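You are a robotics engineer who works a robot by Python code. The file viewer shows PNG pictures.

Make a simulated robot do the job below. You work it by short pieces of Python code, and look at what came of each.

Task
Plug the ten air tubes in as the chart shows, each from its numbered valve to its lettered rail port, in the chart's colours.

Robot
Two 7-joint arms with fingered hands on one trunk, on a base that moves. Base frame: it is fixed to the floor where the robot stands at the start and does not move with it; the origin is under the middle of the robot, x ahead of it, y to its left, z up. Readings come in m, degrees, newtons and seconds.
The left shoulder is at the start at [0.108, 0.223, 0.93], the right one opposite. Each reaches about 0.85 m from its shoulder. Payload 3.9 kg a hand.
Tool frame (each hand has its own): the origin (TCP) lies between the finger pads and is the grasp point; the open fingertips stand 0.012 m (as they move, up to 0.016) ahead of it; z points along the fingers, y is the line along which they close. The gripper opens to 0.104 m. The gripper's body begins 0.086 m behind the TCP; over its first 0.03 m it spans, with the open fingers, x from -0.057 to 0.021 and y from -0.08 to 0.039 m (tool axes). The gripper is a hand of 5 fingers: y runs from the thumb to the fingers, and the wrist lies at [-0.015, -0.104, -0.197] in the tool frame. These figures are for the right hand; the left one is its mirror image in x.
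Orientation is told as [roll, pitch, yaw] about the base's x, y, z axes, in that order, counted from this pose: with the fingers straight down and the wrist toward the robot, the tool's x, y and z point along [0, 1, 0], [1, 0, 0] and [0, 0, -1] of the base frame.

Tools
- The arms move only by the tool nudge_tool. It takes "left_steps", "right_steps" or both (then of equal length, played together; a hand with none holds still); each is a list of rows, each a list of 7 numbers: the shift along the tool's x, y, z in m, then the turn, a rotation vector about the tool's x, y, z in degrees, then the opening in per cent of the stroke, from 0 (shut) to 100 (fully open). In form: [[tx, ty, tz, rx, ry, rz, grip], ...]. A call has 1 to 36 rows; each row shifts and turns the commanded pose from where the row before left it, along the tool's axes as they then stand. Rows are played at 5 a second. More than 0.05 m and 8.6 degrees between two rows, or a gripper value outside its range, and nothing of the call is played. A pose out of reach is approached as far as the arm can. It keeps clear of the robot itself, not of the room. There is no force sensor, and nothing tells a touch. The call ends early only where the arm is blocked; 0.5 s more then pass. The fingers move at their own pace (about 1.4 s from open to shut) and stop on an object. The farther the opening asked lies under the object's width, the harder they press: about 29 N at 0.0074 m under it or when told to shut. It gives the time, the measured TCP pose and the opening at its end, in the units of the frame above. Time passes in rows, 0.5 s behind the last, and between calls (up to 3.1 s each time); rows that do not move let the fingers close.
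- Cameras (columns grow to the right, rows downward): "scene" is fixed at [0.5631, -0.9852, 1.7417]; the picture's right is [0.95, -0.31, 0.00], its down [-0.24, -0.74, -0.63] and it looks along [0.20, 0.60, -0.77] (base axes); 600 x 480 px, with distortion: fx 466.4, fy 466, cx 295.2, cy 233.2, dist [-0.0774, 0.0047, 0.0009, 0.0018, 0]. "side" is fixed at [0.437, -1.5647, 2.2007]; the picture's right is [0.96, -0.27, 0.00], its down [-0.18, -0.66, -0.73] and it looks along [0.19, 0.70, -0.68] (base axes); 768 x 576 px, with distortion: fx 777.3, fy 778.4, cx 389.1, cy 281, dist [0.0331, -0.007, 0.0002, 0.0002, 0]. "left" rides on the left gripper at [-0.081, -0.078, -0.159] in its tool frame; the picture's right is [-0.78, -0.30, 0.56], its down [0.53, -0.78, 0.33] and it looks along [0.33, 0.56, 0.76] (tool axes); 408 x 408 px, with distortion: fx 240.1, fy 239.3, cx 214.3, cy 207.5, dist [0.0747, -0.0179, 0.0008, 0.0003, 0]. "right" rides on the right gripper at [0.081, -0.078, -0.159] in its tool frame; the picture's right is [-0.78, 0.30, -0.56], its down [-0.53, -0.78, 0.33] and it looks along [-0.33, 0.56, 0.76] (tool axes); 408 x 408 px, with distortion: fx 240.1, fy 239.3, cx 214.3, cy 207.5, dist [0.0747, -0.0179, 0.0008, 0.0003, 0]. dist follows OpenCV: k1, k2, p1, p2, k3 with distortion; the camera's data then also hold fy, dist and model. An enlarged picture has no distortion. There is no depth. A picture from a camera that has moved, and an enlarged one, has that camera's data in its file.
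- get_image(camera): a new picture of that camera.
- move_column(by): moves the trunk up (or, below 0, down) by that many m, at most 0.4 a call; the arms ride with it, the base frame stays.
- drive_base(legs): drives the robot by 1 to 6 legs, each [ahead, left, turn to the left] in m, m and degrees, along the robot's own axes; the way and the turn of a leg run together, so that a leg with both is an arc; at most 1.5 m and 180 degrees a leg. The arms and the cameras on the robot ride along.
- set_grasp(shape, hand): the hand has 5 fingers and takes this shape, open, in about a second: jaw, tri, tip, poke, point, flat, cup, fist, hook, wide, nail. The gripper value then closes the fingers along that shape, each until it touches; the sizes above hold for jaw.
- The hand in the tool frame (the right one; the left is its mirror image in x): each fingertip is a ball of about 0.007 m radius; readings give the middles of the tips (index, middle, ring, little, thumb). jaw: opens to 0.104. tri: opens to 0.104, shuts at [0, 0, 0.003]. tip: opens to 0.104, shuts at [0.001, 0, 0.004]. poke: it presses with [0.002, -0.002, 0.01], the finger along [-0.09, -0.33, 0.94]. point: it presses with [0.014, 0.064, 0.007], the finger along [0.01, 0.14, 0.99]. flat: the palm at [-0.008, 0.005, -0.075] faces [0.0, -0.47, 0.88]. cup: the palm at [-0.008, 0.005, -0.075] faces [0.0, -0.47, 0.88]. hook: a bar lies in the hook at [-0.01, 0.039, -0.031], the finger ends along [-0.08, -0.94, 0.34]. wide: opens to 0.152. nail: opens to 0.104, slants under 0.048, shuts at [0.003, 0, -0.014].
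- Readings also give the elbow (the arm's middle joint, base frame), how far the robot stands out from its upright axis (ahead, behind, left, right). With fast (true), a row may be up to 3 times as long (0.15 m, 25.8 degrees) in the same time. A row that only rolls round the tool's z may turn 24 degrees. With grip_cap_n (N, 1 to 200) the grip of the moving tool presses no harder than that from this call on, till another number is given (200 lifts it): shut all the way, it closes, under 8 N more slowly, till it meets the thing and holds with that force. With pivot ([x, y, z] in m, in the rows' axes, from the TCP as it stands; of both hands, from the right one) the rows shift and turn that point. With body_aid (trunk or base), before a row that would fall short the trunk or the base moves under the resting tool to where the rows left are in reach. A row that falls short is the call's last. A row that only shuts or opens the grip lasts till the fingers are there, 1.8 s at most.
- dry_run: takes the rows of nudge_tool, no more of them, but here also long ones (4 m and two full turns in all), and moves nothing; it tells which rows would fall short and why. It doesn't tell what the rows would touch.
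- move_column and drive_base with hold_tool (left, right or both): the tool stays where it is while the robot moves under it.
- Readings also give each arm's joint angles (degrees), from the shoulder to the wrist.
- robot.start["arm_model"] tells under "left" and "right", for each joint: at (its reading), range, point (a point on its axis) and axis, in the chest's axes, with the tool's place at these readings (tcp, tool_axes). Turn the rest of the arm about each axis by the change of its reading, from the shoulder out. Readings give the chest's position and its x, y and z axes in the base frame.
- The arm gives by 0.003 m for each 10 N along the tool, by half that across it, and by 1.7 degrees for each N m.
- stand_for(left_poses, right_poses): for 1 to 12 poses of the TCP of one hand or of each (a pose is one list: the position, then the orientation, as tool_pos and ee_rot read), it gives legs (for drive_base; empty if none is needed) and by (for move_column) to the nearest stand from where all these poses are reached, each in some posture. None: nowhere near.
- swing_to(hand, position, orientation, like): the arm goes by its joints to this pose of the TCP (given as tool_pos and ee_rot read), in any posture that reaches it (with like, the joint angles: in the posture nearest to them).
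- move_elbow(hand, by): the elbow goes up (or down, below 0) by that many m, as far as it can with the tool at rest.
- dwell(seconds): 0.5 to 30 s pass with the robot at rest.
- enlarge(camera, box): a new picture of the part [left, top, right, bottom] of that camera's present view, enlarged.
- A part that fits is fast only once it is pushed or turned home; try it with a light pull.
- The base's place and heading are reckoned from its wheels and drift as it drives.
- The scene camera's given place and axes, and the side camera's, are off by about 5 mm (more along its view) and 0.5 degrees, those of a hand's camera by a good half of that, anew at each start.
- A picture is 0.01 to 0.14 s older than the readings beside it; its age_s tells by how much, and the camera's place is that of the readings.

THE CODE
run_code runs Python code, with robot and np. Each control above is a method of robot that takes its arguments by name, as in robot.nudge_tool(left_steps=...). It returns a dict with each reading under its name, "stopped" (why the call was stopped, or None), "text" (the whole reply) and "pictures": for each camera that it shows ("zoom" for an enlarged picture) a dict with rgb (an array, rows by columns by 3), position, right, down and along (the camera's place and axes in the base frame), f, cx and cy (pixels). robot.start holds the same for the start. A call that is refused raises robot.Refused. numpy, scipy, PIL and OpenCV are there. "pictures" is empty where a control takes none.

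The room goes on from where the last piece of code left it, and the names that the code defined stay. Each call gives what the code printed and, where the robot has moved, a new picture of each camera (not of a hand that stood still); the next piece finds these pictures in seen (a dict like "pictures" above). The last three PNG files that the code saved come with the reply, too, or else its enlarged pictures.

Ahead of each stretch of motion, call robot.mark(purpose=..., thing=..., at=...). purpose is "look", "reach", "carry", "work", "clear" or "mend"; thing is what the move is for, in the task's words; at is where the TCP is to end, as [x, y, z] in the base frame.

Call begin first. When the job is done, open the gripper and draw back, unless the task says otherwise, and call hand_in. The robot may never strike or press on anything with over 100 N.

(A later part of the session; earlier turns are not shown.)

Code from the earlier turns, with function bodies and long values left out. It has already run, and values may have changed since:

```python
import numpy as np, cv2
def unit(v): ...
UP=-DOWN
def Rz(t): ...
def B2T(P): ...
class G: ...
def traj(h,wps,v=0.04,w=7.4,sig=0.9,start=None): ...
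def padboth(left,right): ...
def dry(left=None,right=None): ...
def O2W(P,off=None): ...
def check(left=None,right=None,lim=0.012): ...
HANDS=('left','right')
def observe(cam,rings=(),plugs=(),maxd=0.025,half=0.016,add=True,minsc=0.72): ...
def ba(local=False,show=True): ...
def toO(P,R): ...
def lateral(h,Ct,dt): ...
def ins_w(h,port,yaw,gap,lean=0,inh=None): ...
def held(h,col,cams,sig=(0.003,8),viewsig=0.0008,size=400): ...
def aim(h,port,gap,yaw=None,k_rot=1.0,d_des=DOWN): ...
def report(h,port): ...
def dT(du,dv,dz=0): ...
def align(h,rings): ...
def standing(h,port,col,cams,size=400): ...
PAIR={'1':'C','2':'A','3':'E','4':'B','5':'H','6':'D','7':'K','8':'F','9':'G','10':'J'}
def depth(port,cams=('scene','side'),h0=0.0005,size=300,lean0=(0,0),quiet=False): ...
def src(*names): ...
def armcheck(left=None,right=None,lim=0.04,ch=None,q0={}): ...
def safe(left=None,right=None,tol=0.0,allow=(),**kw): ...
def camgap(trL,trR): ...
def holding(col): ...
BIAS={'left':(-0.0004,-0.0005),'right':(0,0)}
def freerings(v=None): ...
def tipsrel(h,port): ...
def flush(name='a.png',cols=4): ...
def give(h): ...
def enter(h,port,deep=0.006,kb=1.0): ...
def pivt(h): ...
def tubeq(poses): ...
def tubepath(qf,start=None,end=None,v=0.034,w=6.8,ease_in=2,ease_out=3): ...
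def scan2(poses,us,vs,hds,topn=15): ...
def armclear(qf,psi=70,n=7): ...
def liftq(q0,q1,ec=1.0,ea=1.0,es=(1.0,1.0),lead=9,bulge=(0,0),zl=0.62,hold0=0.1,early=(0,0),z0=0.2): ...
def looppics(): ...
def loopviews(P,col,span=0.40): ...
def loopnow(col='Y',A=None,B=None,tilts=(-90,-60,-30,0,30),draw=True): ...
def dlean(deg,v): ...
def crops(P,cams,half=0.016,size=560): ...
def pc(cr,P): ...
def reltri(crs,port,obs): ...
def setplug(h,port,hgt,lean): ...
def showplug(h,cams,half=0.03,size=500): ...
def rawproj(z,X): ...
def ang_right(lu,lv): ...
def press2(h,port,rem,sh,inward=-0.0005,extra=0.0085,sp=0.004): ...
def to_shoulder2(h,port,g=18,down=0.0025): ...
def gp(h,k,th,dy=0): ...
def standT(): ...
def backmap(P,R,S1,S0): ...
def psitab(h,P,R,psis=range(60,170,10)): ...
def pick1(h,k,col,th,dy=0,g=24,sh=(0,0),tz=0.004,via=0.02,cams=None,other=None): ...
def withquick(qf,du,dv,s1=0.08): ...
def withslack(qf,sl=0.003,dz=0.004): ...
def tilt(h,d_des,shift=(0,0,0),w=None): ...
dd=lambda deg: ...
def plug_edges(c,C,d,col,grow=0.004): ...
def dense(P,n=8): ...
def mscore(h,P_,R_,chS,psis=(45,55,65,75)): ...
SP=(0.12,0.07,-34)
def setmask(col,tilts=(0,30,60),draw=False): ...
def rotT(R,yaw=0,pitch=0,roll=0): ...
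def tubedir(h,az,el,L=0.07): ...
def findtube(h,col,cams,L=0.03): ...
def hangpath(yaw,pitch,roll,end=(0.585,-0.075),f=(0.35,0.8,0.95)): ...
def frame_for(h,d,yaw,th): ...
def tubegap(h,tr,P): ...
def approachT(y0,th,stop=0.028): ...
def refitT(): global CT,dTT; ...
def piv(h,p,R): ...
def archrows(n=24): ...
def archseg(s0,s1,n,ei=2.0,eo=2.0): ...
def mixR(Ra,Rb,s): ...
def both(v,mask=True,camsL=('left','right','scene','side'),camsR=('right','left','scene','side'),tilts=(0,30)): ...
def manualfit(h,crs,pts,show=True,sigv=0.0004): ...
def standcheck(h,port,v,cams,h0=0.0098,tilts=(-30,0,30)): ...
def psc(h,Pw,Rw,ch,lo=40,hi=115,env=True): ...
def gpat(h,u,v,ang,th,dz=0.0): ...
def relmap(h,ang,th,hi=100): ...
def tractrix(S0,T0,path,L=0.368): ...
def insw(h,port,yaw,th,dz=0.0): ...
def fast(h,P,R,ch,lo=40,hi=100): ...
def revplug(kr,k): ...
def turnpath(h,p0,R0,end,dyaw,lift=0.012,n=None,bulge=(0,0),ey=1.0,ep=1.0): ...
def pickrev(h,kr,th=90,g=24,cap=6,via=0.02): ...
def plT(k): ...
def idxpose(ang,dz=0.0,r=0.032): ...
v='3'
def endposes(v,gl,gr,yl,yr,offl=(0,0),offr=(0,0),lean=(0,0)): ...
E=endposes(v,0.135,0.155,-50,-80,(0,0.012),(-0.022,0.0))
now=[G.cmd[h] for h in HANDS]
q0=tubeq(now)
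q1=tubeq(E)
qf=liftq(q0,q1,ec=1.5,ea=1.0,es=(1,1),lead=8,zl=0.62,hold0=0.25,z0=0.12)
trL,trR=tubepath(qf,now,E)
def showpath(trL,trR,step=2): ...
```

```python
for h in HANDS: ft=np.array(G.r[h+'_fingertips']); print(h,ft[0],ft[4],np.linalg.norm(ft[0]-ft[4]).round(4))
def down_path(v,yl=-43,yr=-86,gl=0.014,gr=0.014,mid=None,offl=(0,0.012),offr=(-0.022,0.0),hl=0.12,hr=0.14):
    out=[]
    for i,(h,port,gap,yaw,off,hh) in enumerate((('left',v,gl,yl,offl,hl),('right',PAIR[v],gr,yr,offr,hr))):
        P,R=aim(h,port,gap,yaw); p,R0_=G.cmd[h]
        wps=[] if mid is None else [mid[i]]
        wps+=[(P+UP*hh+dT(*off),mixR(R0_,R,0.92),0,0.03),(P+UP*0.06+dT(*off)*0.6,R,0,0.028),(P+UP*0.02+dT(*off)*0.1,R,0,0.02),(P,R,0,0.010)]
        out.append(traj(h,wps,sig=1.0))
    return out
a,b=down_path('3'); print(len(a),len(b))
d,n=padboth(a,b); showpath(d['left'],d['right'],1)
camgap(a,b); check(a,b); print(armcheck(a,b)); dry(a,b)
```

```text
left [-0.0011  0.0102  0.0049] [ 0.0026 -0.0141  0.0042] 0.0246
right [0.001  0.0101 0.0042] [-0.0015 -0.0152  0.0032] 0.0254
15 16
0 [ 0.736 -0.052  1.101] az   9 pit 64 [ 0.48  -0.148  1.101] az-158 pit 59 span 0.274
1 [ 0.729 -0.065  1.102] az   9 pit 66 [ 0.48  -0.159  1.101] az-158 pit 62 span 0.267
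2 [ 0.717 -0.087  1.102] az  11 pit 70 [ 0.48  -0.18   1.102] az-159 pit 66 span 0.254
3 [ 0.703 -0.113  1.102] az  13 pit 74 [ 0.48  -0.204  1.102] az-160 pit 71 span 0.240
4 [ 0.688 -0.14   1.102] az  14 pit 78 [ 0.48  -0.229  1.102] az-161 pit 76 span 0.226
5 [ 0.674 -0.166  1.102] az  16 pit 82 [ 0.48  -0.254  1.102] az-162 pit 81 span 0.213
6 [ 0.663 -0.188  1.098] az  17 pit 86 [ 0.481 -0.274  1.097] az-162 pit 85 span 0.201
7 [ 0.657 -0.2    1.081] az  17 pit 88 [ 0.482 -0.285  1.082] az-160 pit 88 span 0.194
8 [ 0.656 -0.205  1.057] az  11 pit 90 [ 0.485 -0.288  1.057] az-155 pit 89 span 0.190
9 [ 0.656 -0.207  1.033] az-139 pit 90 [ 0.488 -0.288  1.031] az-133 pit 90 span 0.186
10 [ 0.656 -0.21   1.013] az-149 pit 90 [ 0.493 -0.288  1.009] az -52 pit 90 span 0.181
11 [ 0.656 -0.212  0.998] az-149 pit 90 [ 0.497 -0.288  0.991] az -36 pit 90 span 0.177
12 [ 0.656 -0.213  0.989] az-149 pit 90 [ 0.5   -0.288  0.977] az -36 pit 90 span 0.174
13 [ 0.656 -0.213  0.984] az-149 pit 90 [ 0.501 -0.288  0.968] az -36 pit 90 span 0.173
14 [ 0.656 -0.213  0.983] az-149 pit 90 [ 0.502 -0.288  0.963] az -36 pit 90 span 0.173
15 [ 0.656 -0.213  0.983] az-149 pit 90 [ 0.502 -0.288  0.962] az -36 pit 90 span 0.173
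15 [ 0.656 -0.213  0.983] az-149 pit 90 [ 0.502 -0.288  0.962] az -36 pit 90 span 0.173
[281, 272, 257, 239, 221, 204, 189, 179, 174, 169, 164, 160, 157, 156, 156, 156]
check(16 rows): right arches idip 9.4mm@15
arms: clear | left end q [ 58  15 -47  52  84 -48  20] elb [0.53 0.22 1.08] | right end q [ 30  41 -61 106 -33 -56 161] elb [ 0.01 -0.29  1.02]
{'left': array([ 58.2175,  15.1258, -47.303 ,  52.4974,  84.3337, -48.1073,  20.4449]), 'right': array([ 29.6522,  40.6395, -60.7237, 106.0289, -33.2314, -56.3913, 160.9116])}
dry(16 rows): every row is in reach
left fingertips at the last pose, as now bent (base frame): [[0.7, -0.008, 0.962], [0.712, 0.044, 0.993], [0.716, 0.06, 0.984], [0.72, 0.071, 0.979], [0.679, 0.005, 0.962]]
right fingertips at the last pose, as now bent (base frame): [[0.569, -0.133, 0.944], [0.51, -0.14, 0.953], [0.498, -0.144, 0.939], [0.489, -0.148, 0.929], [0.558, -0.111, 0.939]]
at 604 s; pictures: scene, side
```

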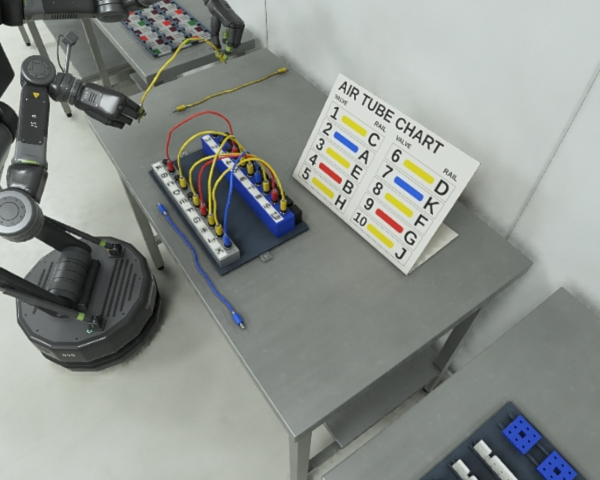

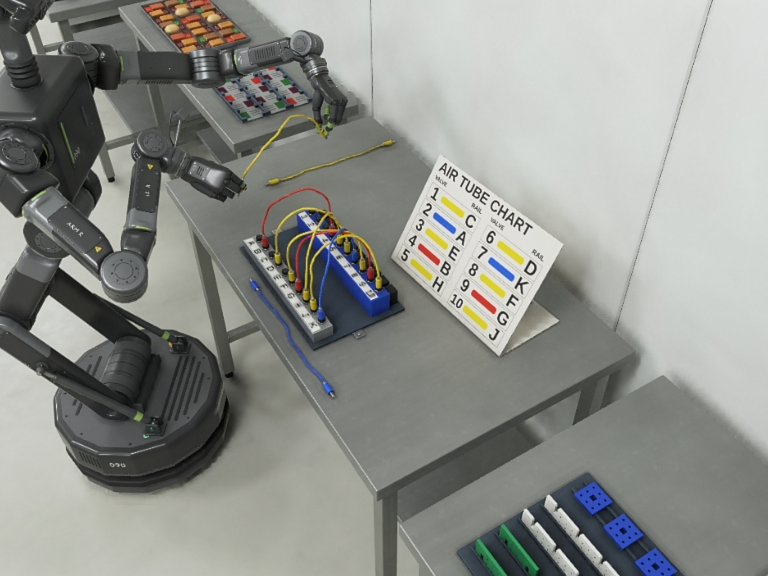

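```python
robot.mark(purpose='carry',thing='yellow tube for 3-E',at=[float(x) for x in a[-1][0]])
safe(a,b,grip_cap_n=6)
free=[k for k in G.po if k not in G.done]; G.ims=[]
for h in HANDS: observe(h,rings=free,half=0.008)
ba(local=True); G.ims=[]
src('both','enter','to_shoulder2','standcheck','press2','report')
both('3')
```

```text
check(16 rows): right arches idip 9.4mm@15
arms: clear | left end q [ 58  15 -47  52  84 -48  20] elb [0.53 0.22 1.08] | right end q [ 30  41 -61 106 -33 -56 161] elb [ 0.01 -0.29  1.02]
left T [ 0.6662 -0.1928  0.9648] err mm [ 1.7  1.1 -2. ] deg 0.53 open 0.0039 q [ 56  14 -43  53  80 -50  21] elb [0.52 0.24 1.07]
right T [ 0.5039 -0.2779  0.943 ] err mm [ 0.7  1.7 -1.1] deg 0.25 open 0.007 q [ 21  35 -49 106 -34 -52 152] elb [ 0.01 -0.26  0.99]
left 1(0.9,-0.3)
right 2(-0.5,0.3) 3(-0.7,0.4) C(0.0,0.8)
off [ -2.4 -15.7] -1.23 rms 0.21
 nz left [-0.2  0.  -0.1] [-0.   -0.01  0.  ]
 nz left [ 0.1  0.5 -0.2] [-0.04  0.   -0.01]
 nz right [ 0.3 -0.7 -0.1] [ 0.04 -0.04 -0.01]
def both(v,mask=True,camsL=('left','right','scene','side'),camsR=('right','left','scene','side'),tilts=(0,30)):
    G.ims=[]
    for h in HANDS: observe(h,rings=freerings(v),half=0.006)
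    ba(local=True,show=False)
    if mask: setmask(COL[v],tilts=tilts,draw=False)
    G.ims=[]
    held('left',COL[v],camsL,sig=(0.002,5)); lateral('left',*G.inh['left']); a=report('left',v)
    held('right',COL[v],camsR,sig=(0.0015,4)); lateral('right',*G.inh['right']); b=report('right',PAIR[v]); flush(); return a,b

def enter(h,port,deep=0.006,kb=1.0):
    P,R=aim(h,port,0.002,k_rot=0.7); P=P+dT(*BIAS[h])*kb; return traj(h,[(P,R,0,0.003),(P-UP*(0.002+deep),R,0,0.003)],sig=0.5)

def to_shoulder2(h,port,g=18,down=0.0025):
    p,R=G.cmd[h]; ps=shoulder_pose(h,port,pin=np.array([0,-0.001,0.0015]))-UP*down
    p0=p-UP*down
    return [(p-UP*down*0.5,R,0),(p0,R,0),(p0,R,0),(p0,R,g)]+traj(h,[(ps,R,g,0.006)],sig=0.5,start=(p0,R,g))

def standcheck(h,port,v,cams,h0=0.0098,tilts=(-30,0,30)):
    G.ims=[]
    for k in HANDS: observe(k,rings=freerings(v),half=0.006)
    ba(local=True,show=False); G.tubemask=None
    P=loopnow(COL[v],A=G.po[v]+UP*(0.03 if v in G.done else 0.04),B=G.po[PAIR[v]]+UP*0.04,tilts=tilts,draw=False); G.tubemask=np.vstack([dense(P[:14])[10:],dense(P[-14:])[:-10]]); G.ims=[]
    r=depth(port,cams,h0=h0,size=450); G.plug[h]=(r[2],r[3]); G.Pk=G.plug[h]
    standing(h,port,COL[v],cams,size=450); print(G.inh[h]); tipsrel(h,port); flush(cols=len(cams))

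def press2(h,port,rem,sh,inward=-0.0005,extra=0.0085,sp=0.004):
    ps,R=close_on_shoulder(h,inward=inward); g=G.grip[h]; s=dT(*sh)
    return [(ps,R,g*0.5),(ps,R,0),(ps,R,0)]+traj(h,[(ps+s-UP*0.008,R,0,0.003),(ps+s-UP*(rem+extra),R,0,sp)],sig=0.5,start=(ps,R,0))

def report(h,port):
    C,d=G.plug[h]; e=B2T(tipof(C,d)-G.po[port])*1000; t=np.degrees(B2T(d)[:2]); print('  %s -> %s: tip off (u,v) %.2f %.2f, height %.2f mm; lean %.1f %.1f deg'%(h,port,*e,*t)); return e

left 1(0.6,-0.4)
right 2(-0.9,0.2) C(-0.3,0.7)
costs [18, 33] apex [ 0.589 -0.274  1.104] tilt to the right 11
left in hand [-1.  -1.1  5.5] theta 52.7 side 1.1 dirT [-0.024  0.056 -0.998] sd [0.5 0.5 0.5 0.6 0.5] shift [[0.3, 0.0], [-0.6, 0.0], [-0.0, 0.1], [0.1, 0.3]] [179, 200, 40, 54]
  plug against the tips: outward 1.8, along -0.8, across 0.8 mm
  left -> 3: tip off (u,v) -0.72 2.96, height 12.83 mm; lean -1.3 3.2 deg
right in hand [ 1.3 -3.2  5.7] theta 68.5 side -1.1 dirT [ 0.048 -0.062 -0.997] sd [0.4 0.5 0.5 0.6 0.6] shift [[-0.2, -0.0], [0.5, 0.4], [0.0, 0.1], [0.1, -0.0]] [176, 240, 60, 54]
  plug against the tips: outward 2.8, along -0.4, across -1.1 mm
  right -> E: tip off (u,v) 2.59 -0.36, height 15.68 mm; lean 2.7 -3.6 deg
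at 608 s; pictures: scene, right, left, side, a.png
```

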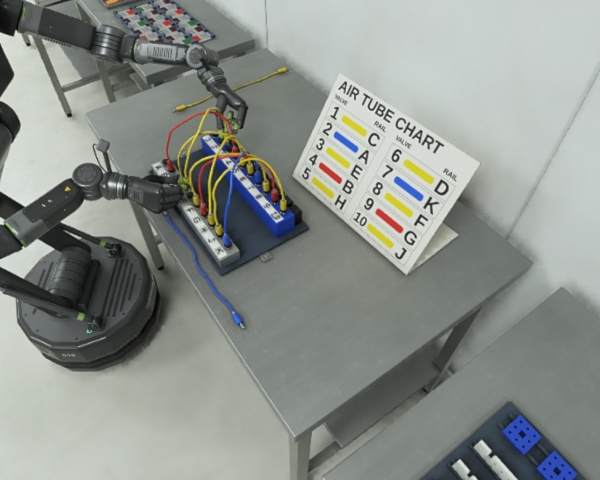

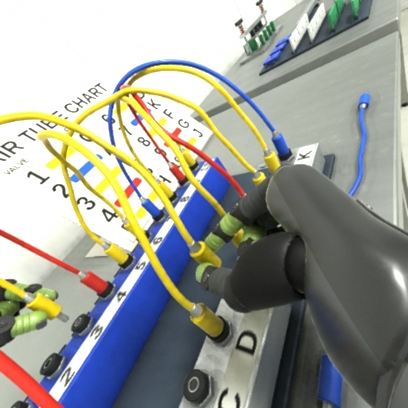

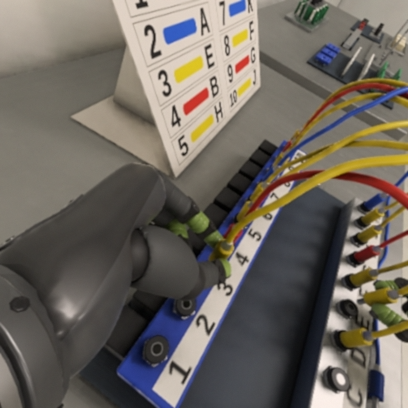

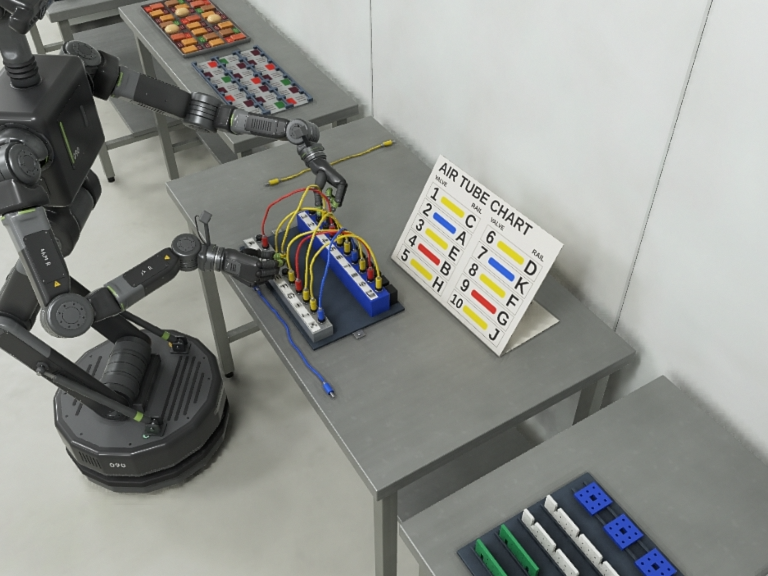

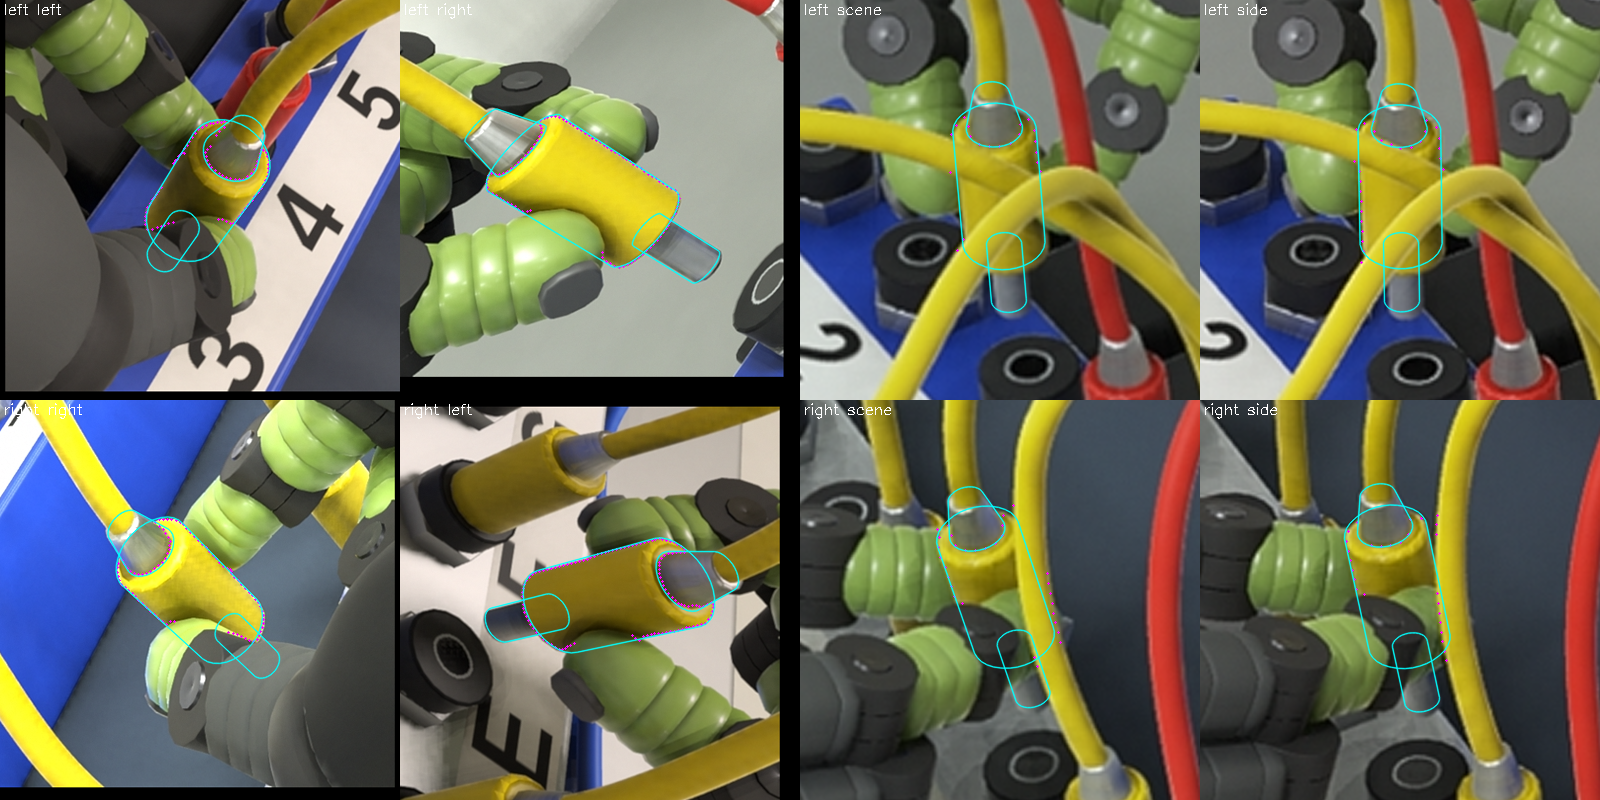

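```python
rows=[]
for h,port in (('left','3'),('right','E')):
    P,R=aim(h,port,0.004); rows.append(traj(h,[(P,R,0,0.005)],sig=0.5))
robot.mark(purpose='carry',thing='yellow tube for 3-E',at=[float(x) for x in rows[0][-1][0]])
safe(*rows,allow=('ports',),grip_cap_n=6); both('3')
```

```text
check(4 rows): right arches idip 9.6mm@1; right ports itip 8.0mm@3; right ports idip 8.3mm@3
arms: clear | left end q [ 55  14 -43  52  85 -46  15] elb [0.52 0.22 1.07] | right end q [ 22  36 -49 106 -28 -52 150] elb [ 0.   -0.26  0.99]
left T [ 0.6659 -0.195   0.9548] err mm [ 1.6  0.3 -3.2] deg 0.35 open 0.0039 q [ 54  14 -41  53  82 -47  15] elb [0.51 0.23 1.06]
right T [ 0.5023 -0.2803  0.9329] err mm [0.7 0.5 0.3] deg 0.18 open 0.0069 q [ 22  36 -49 106 -28 -53 150] elb [ 0.01 -0.26  0.99]
left 1(0.6,-1.0)
right 2(2.1,1.1) C(0.7,0.2)
costs [24, 20] apex [ 0.606 -0.324  1.065] tilt to the right 36
left in hand [-1.3 -1.5  4.9] theta 53.3 side 1.0 dirT [ 0.006  0.011 -1.   ] sd [0.5 0.5 0.6 0.7 0.7] shift [[0.6, 0.1], [-0.9, 0.4], [-0.1, 0.2], [0.7, 0.7]] [178, 216, 22, 16]
  plug against the tips: outward 1.5, along -1.4, across 0.5 mm
  left -> 3: tip off (u,v) -0.51 0.30, height 3.45 mm; lean 0.3 0.6 deg
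right in hand [ 2.3 -2.   7.3] theta 63.0 side 3.6 dirT [ 0.102 -0.075 -0.992] sd [0.4 0.5 0.5 0.7 0.7] shift [[-1.0, 0.4], [0.3, -0.7], [0.3, 0.1], [-2.1, 0.9]] [158, 230, 61, 38]
  plug against the tips: outward 4.7, along -0.3, across 0.1 mm
  right -> E: tip off (u,v) 4.84 -2.73, height 4.80 mm; lean 5.9 -4.3 deg
at 610 s; pictures: scene, right, left, side, a.png
```

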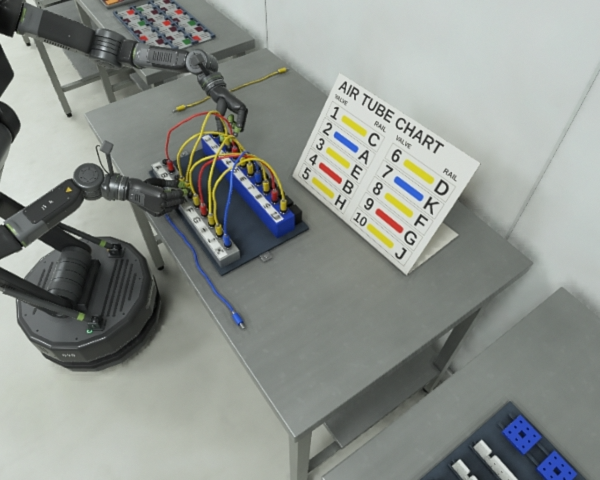

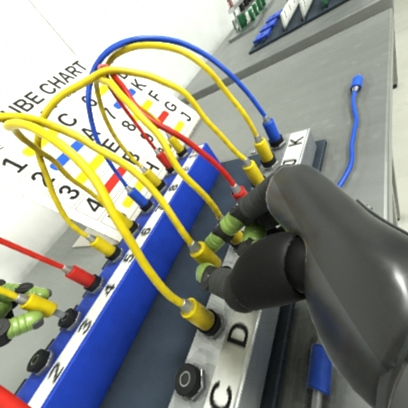

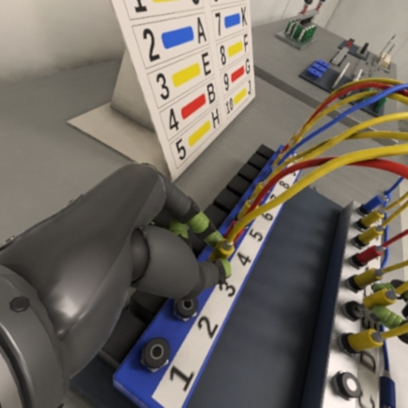

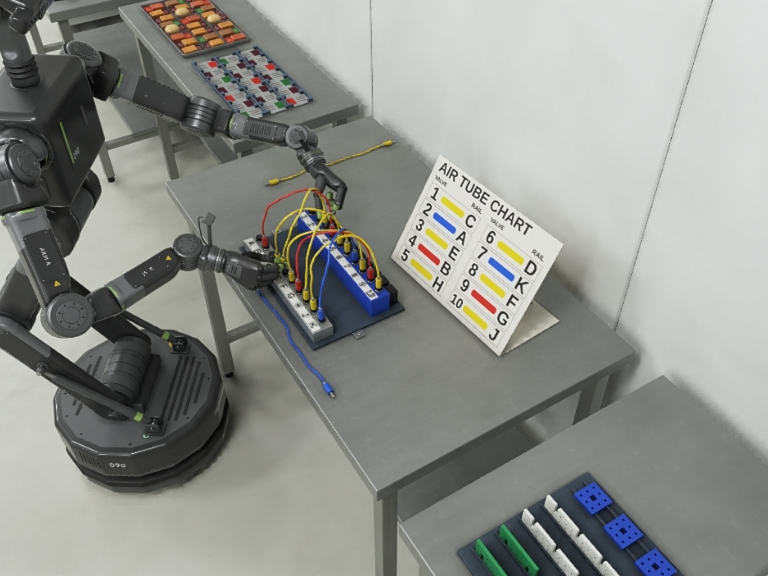

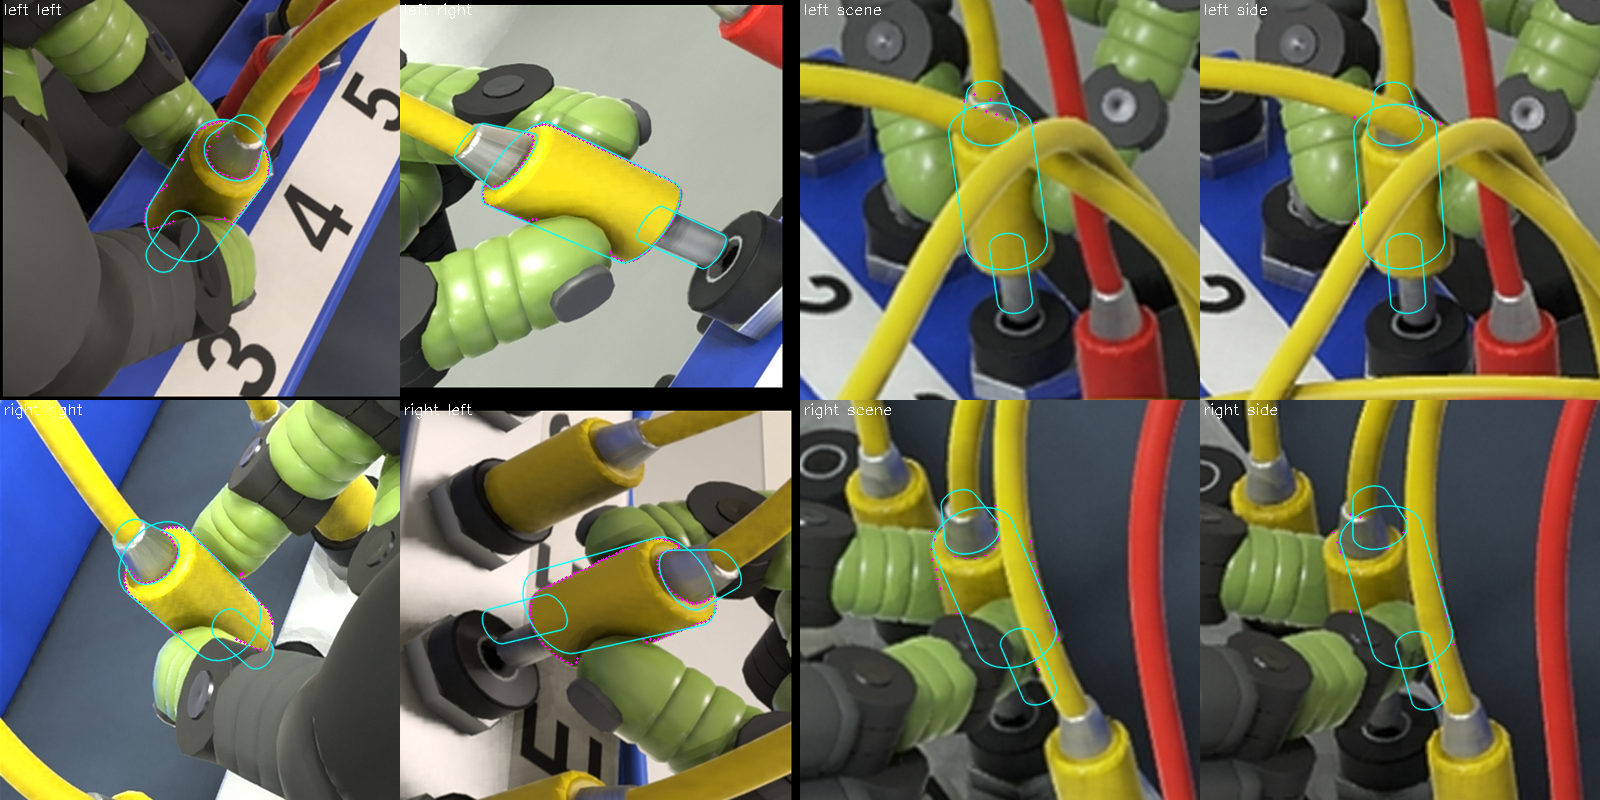

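```python
G.tubemask=None; G.ims=[]
th=np.radians(74); G.inh['right']=(np.array([0.0,-0.0032,0.0052]),unit(np.array([-np.sin(th),-0.03,np.cos(th)])))
for i in range(2):
    G.ims=[]; held('right','Y',('right','left'),sig=(0.002,6),size=600); lateral('right',*G.inh['right']); report('right','E')
held('left','Y',('left','right'),sig=(0.002,4),size=600); lateral('left',*G.inh['left']); report('left','3')
flush('a.png',2)
```

```text
right in hand [ 0.9 -3.   6.2] theta 69.5 side -1.2 dirT [-0.016  0.001 -1.   ] sd [0.6 0.7 0.7 0.7 0.7] shift [[-0.2, 0.2], [0.5, 0.1]] [163, 224]
  plug against the tips: outward 3.2, along 0.0, across -0.9 mm
  right -> E: tip off (u,v) -0.43 -0.34, height 3.38 mm; lean -0.9 0.0 deg
right in hand [ 1.  -3.   6.3] theta 69.4 side -1.2 dirT [-0.015  0.    -1.   ] sd [0.6 0.7 0.7 0.7 0.7] shift [[-0.3, 0.2], [0.5, 0.0]] [170, 223]
  plug against the tips: outward 3.2, along 0.0, across -0.9 mm
  right -> E: tip off (u,v) -0.25 -0.35, height 3.44 mm; lean -0.9 0.0 deg
left in hand [-1.  -1.2  5.4] theta 53.5 side 1.1 dirT [ 0.009  0.01  -1.   ] sd [0.7 0.5 0.7 0.7 0.8] shift [[0.4, -0.0], [-0.4, 0.2]] [184, 216]
  plug against the tips: outward 1.7, along -0.9, across 0.7 mm
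  left -> 3: tip off (u,v) -0.11 -0.06, height 2.92 mm; lean 0.5 0.6 deg
at 610 s; pictures: a.png
```

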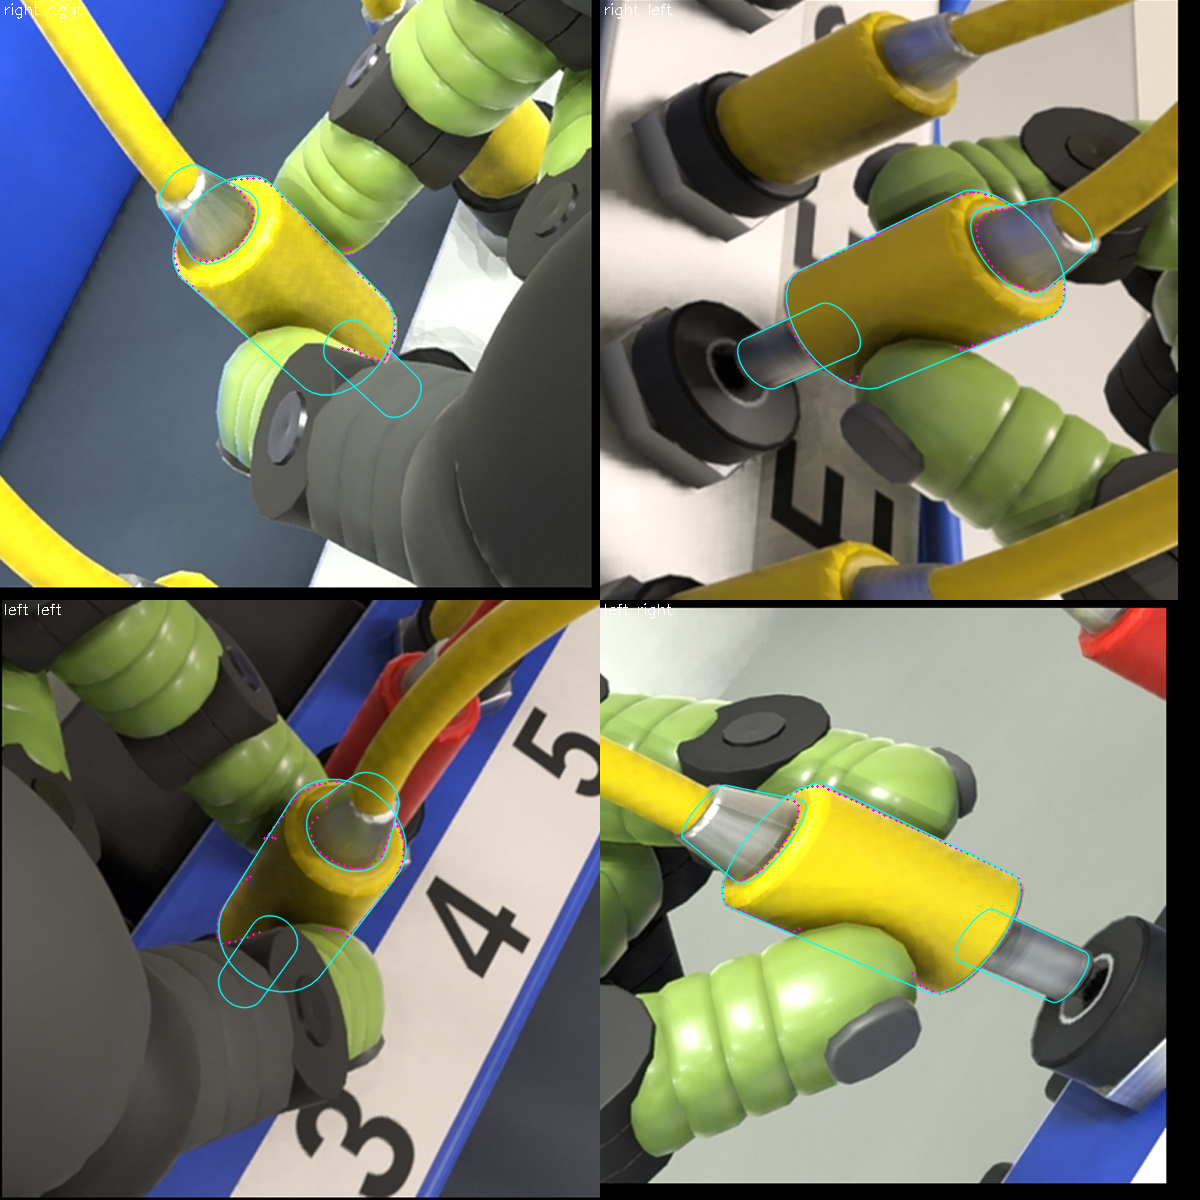

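```python
print(BIAS)
a,b=enter('left','3',deep=0.005,kb=0.3),enter('right','E',deep=0.005,kb=0.5)
robot.mark(purpose='work',thing='yellow tube into valve 3 and port E',at=[float(x) for x in a[-1][0]])
safe(a,b,allow=('ports',),grip_cap_n=6)
G.ims=[]
for h,o,port in (('left','right','3'),('right','left','E')):
    held(h,'Y',(h,o),sig=(0.002,5),size=500); lateral(h,*G.inh[h]); report(h,port)
flush('a.png',2)
```

```text
{'left': (-0.0006, -0.0009), 'right': (0, 0)}
check(5 rows): right ports itip 8.1mm@0; right ports idip 6.0mm@4; right arches idip 10.1mm@0
arms: clear | left end q [ 54  13 -42  50  85 -46  12] elb [0.51 0.22 1.06] | right end q [ 21  36 -49 104 -30 -51 152] elb [-0.   -0.26  0.99]
left T [ 0.6667 -0.1947  0.949 ] err mm [ 2.2  0.7 -1. ] deg 0.40 open 0.0047 q [ 54  13 -40  51  83 -46  13] elb [0.51 0.23 1.06]
right T [ 0.5013 -0.2793  0.9242] err mm [-0.4  1.   0.1] deg 0.29 open 0.0069 q [ 21  35 -49 104 -31 -51 152] elb [ 0.01 -0.26  0.99]
left in hand [-1.5 -1.   5.2] theta 54.3 side -0.8 dirT [-0.013  0.035 -0.999] sd [0.7 0.5 0.7 0.7 0.8] shift [[0.1, 0.8], [-0.5, -0.6]] [186, 208]
  plug against the tips: outward 1.9, along -1.0, across 0.7 mm
  left -> 3: tip off (u,v) 0.20 0.30, height -2.62 mm; lean -0.7 2.0 deg
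right in hand [ 2.  -2.4  7.1] theta 70.1 side -0.7 dirT [-0.012 -0.008 -1.   ] sd [0.6 0.7 0.7 0.7 0.7] shift [[-0.4, -0.6], [0.2, 1.2]] [171, 234]
  plug against the tips: outward 4.2, along -0.5, across -0.7 mm
  right -> E: tip off (u,v) 0.28 -0.44, height -3.08 mm; lean -0.7 -0.4 deg
at 611 s; pictures: scene, right, left, side, a.png
```

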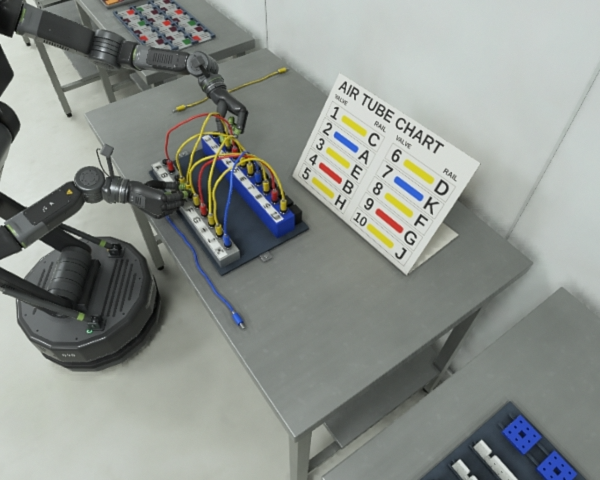

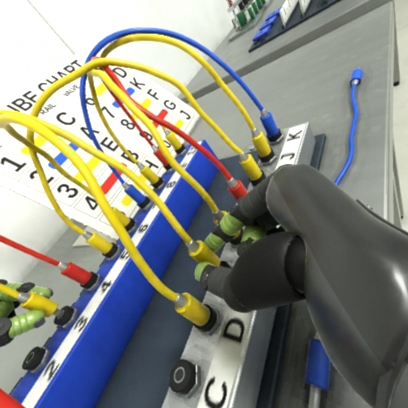

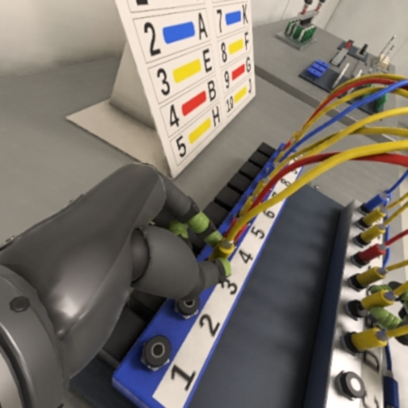

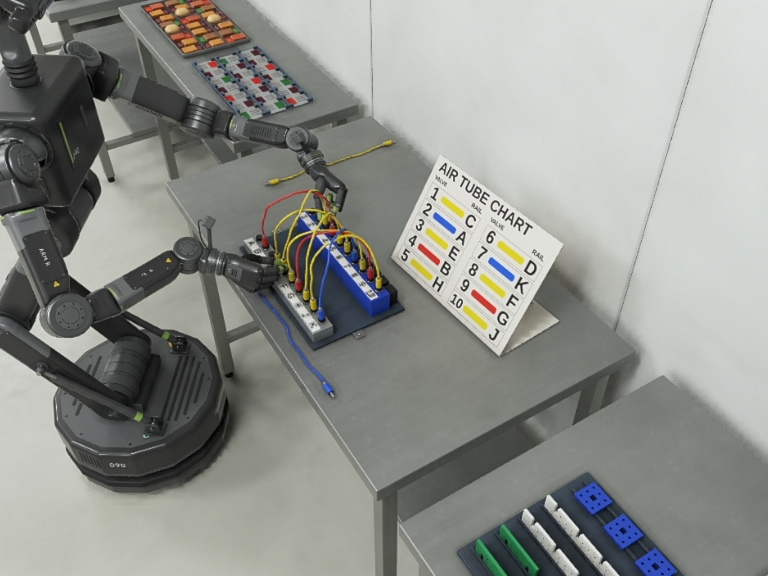

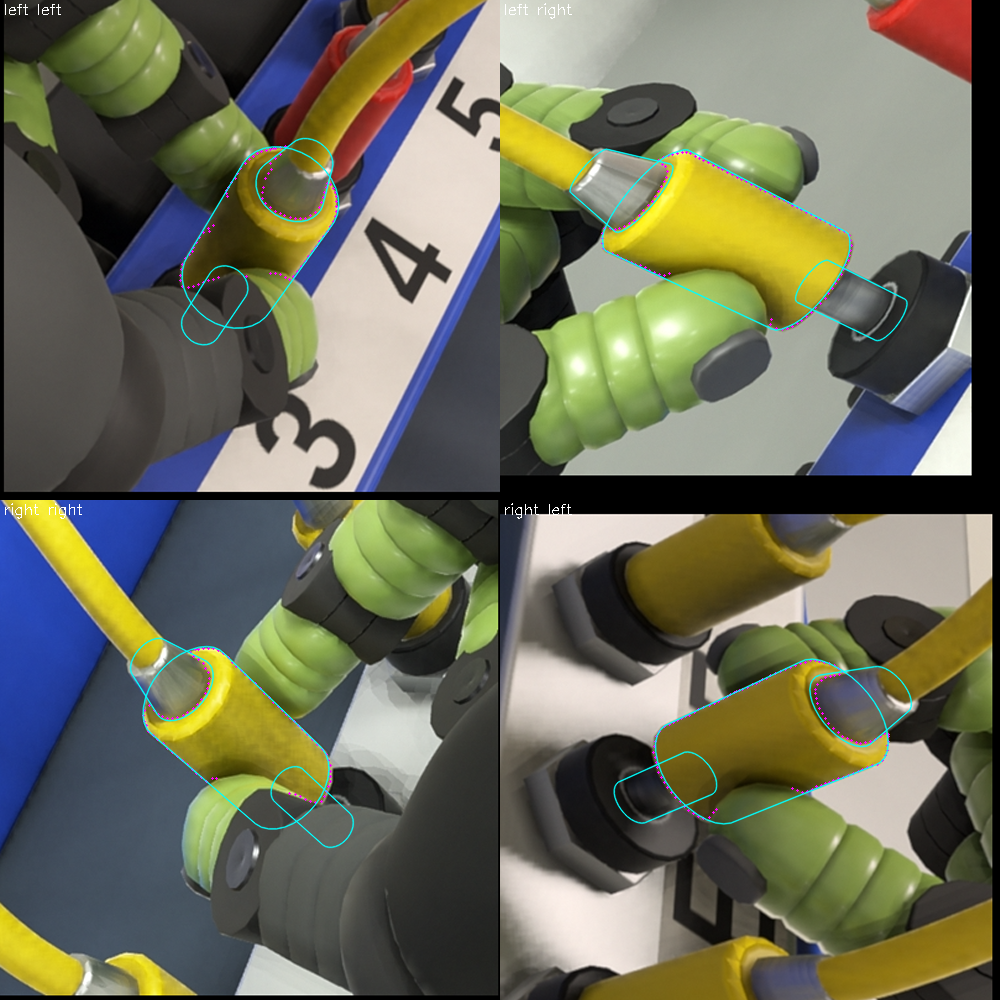

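```python
tr=to_shoulder2('left','3',g=20,down=0.0015)
robot.mark(purpose='work',thing='yellow tube into valve 3',at=[float(x) for x in tr[-1][0]])
safe(left=tr,allow=('ports','arches'),grip_cap_n=6)
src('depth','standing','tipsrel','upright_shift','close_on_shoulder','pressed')
G.ims=[]; G.tubemask=None
for k in HANDS: observe(k,rings=freerings('3'),half=0.006)
ba(local=True,show=False); G.ims=[]
r=depth('3',('left','right'),h0=0.0098,size=450); G.plug['left']=(r[2],r[3]); G.Pk=G.plug['left']
standing('left','3','Y',('left','right'),size=450); print(G.inh['left']); tipsrel('left','3'); flush(cols=2)
```

```text
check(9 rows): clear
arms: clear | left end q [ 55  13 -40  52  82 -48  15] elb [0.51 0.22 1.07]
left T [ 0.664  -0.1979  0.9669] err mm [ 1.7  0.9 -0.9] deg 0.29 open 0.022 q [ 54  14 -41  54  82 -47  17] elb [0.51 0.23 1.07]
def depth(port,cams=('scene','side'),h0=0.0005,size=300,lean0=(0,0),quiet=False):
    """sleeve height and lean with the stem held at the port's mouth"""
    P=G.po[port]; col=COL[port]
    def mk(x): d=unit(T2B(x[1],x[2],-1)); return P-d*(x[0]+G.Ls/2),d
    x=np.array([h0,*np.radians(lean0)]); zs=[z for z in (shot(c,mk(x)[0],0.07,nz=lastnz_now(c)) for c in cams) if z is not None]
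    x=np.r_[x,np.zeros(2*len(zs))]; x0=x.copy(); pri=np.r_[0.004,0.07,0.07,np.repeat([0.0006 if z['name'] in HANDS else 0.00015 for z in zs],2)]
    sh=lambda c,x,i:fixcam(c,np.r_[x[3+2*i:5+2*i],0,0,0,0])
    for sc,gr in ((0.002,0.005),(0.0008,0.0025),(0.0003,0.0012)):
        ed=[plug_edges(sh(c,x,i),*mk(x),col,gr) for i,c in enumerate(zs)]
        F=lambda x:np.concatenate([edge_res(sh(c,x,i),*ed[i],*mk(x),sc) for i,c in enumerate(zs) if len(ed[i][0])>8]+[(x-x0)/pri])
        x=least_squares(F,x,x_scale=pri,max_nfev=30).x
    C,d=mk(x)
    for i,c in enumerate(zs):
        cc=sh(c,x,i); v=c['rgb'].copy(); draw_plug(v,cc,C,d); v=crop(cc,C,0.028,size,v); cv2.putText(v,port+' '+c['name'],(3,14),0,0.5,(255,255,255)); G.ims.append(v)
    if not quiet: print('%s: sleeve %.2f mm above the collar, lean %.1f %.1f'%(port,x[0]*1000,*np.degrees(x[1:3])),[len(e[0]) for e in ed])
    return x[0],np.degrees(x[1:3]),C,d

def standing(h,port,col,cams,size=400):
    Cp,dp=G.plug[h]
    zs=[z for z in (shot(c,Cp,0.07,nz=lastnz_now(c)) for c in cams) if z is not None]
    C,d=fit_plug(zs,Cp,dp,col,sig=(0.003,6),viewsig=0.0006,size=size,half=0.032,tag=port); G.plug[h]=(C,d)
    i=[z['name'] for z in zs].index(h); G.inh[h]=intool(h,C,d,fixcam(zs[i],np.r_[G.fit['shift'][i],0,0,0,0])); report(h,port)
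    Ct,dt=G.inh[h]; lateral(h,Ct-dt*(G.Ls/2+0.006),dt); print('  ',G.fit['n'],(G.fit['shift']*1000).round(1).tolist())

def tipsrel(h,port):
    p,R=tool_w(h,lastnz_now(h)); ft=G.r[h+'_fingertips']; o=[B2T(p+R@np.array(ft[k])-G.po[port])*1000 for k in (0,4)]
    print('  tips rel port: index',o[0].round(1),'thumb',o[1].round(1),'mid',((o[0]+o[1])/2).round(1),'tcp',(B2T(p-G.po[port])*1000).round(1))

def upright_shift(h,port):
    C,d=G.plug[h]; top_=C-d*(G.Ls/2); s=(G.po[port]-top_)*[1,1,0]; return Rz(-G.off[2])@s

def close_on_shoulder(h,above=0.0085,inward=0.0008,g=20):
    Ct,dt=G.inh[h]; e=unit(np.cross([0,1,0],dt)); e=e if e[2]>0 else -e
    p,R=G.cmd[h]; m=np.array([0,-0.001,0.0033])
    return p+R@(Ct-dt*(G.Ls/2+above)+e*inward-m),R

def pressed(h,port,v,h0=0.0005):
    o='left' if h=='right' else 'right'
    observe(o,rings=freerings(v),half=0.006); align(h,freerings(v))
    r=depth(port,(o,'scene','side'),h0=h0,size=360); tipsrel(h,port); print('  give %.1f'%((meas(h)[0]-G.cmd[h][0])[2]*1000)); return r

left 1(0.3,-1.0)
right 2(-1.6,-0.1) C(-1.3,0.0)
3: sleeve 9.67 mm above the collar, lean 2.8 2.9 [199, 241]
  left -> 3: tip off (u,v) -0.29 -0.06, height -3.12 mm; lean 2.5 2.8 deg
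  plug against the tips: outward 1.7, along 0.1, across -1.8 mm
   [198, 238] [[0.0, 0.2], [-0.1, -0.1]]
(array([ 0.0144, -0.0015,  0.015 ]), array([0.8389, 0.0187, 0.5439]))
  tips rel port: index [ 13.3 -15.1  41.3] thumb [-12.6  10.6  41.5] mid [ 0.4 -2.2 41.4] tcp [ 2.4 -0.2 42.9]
at 614 s; pictures: scene, left, side, a.png
```

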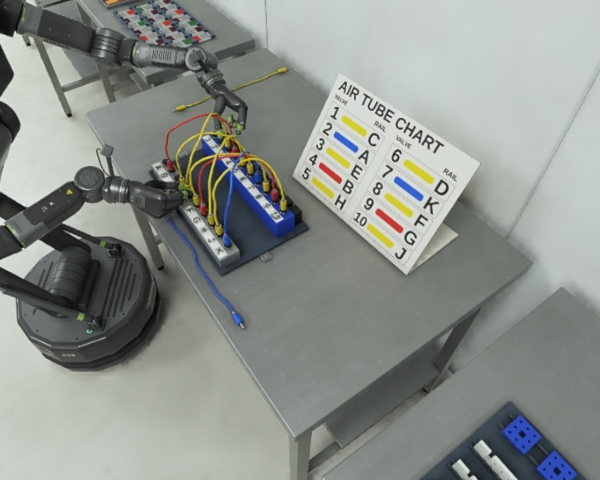

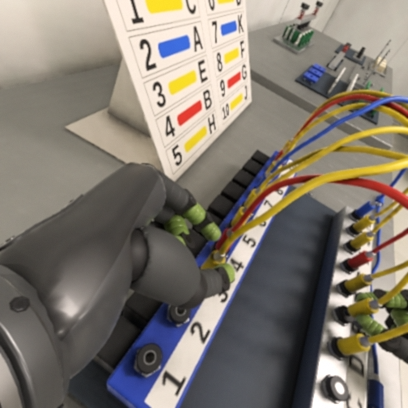

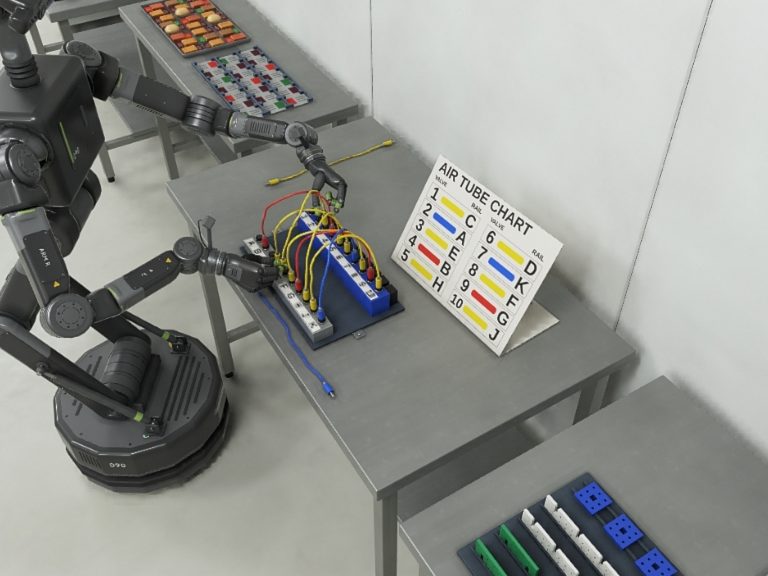

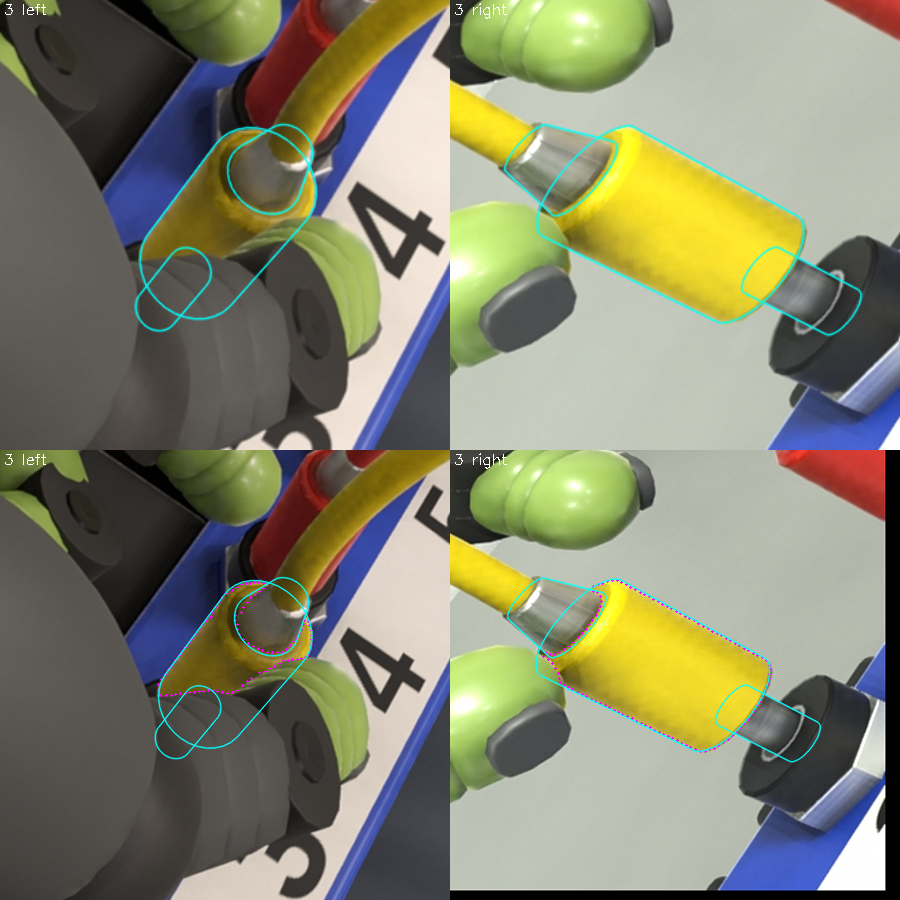

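```python
tr=press2('left','3',0.0097,(0.0016+0.0003,0.0017+0.0010),inward=-0.0004,extra=0.010)
robot.mark(purpose='work',thing='yellow tube into valve 3',at=[float(x) for x in tr[-1][0]])
safe(left=tr,allow=('ports','arches'),grip_cap_n=None) if False else safe(left=tr,allow=('ports','arches'),grip_cap_n=12)
G.ims=[]; observe('right',rings=freerings('3'),half=0.006); align('left',freerings('3')); G.ims=[]
r=depth('3',('right','left'),h0=0.0,size=450); tipsrel('left','3'); print('give',give('left')*1000)
held('right','Y',('right','left'),sig=(0.002,5),size=450); lateral('right',*G.inh['right']); report('right','E'); flush('a.png',2)
```

```text
check(11 rows): clear
arms: clear | left end q [ 54  13 -42  50  85 -46  12] elb [0.51 0.22 1.07]
left T [ 0.6636 -0.1966  0.958 ] err mm [1.5 0.1 7.2] deg 0.49 open 0.0 q [ 54  13 -40  52  83 -46  14] elb [0.5  0.23 1.06]
right 2(-0.2,-0.0) C(0.0,0.1)
left 1(0.5,-0.8) 2(0.6,-0.9)
3: sleeve -0.09 mm above the collar, lean -0.7 2.2 [202, 34]
  tips rel port: index [ 1.6 -8.8 34. ] thumb [-7.8  4.1 32.9] mid [-3.1 -2.4 33.4] tcp [ 1.9  1.  33.7]
give 7.166934098350453
right in hand [ 2.5 -3.7  5.4] theta 68.6 side 2.0 dirT [ 0.018 -0.052 -0.998] sd [0.6 0.7 0.7 0.7 0.6] shift [[-0.3, -0.3], [-0.0, 0.3]] [169, 228]
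  plug against the tips: outward 3.0, along -2.5, across -2.2 mm
  right -> E: tip off (u,v) -0.28 0.43, height -2.51 mm; lean 1.0 -3.0 deg
at 618 s; pictures: scene, left, side, a.png
```

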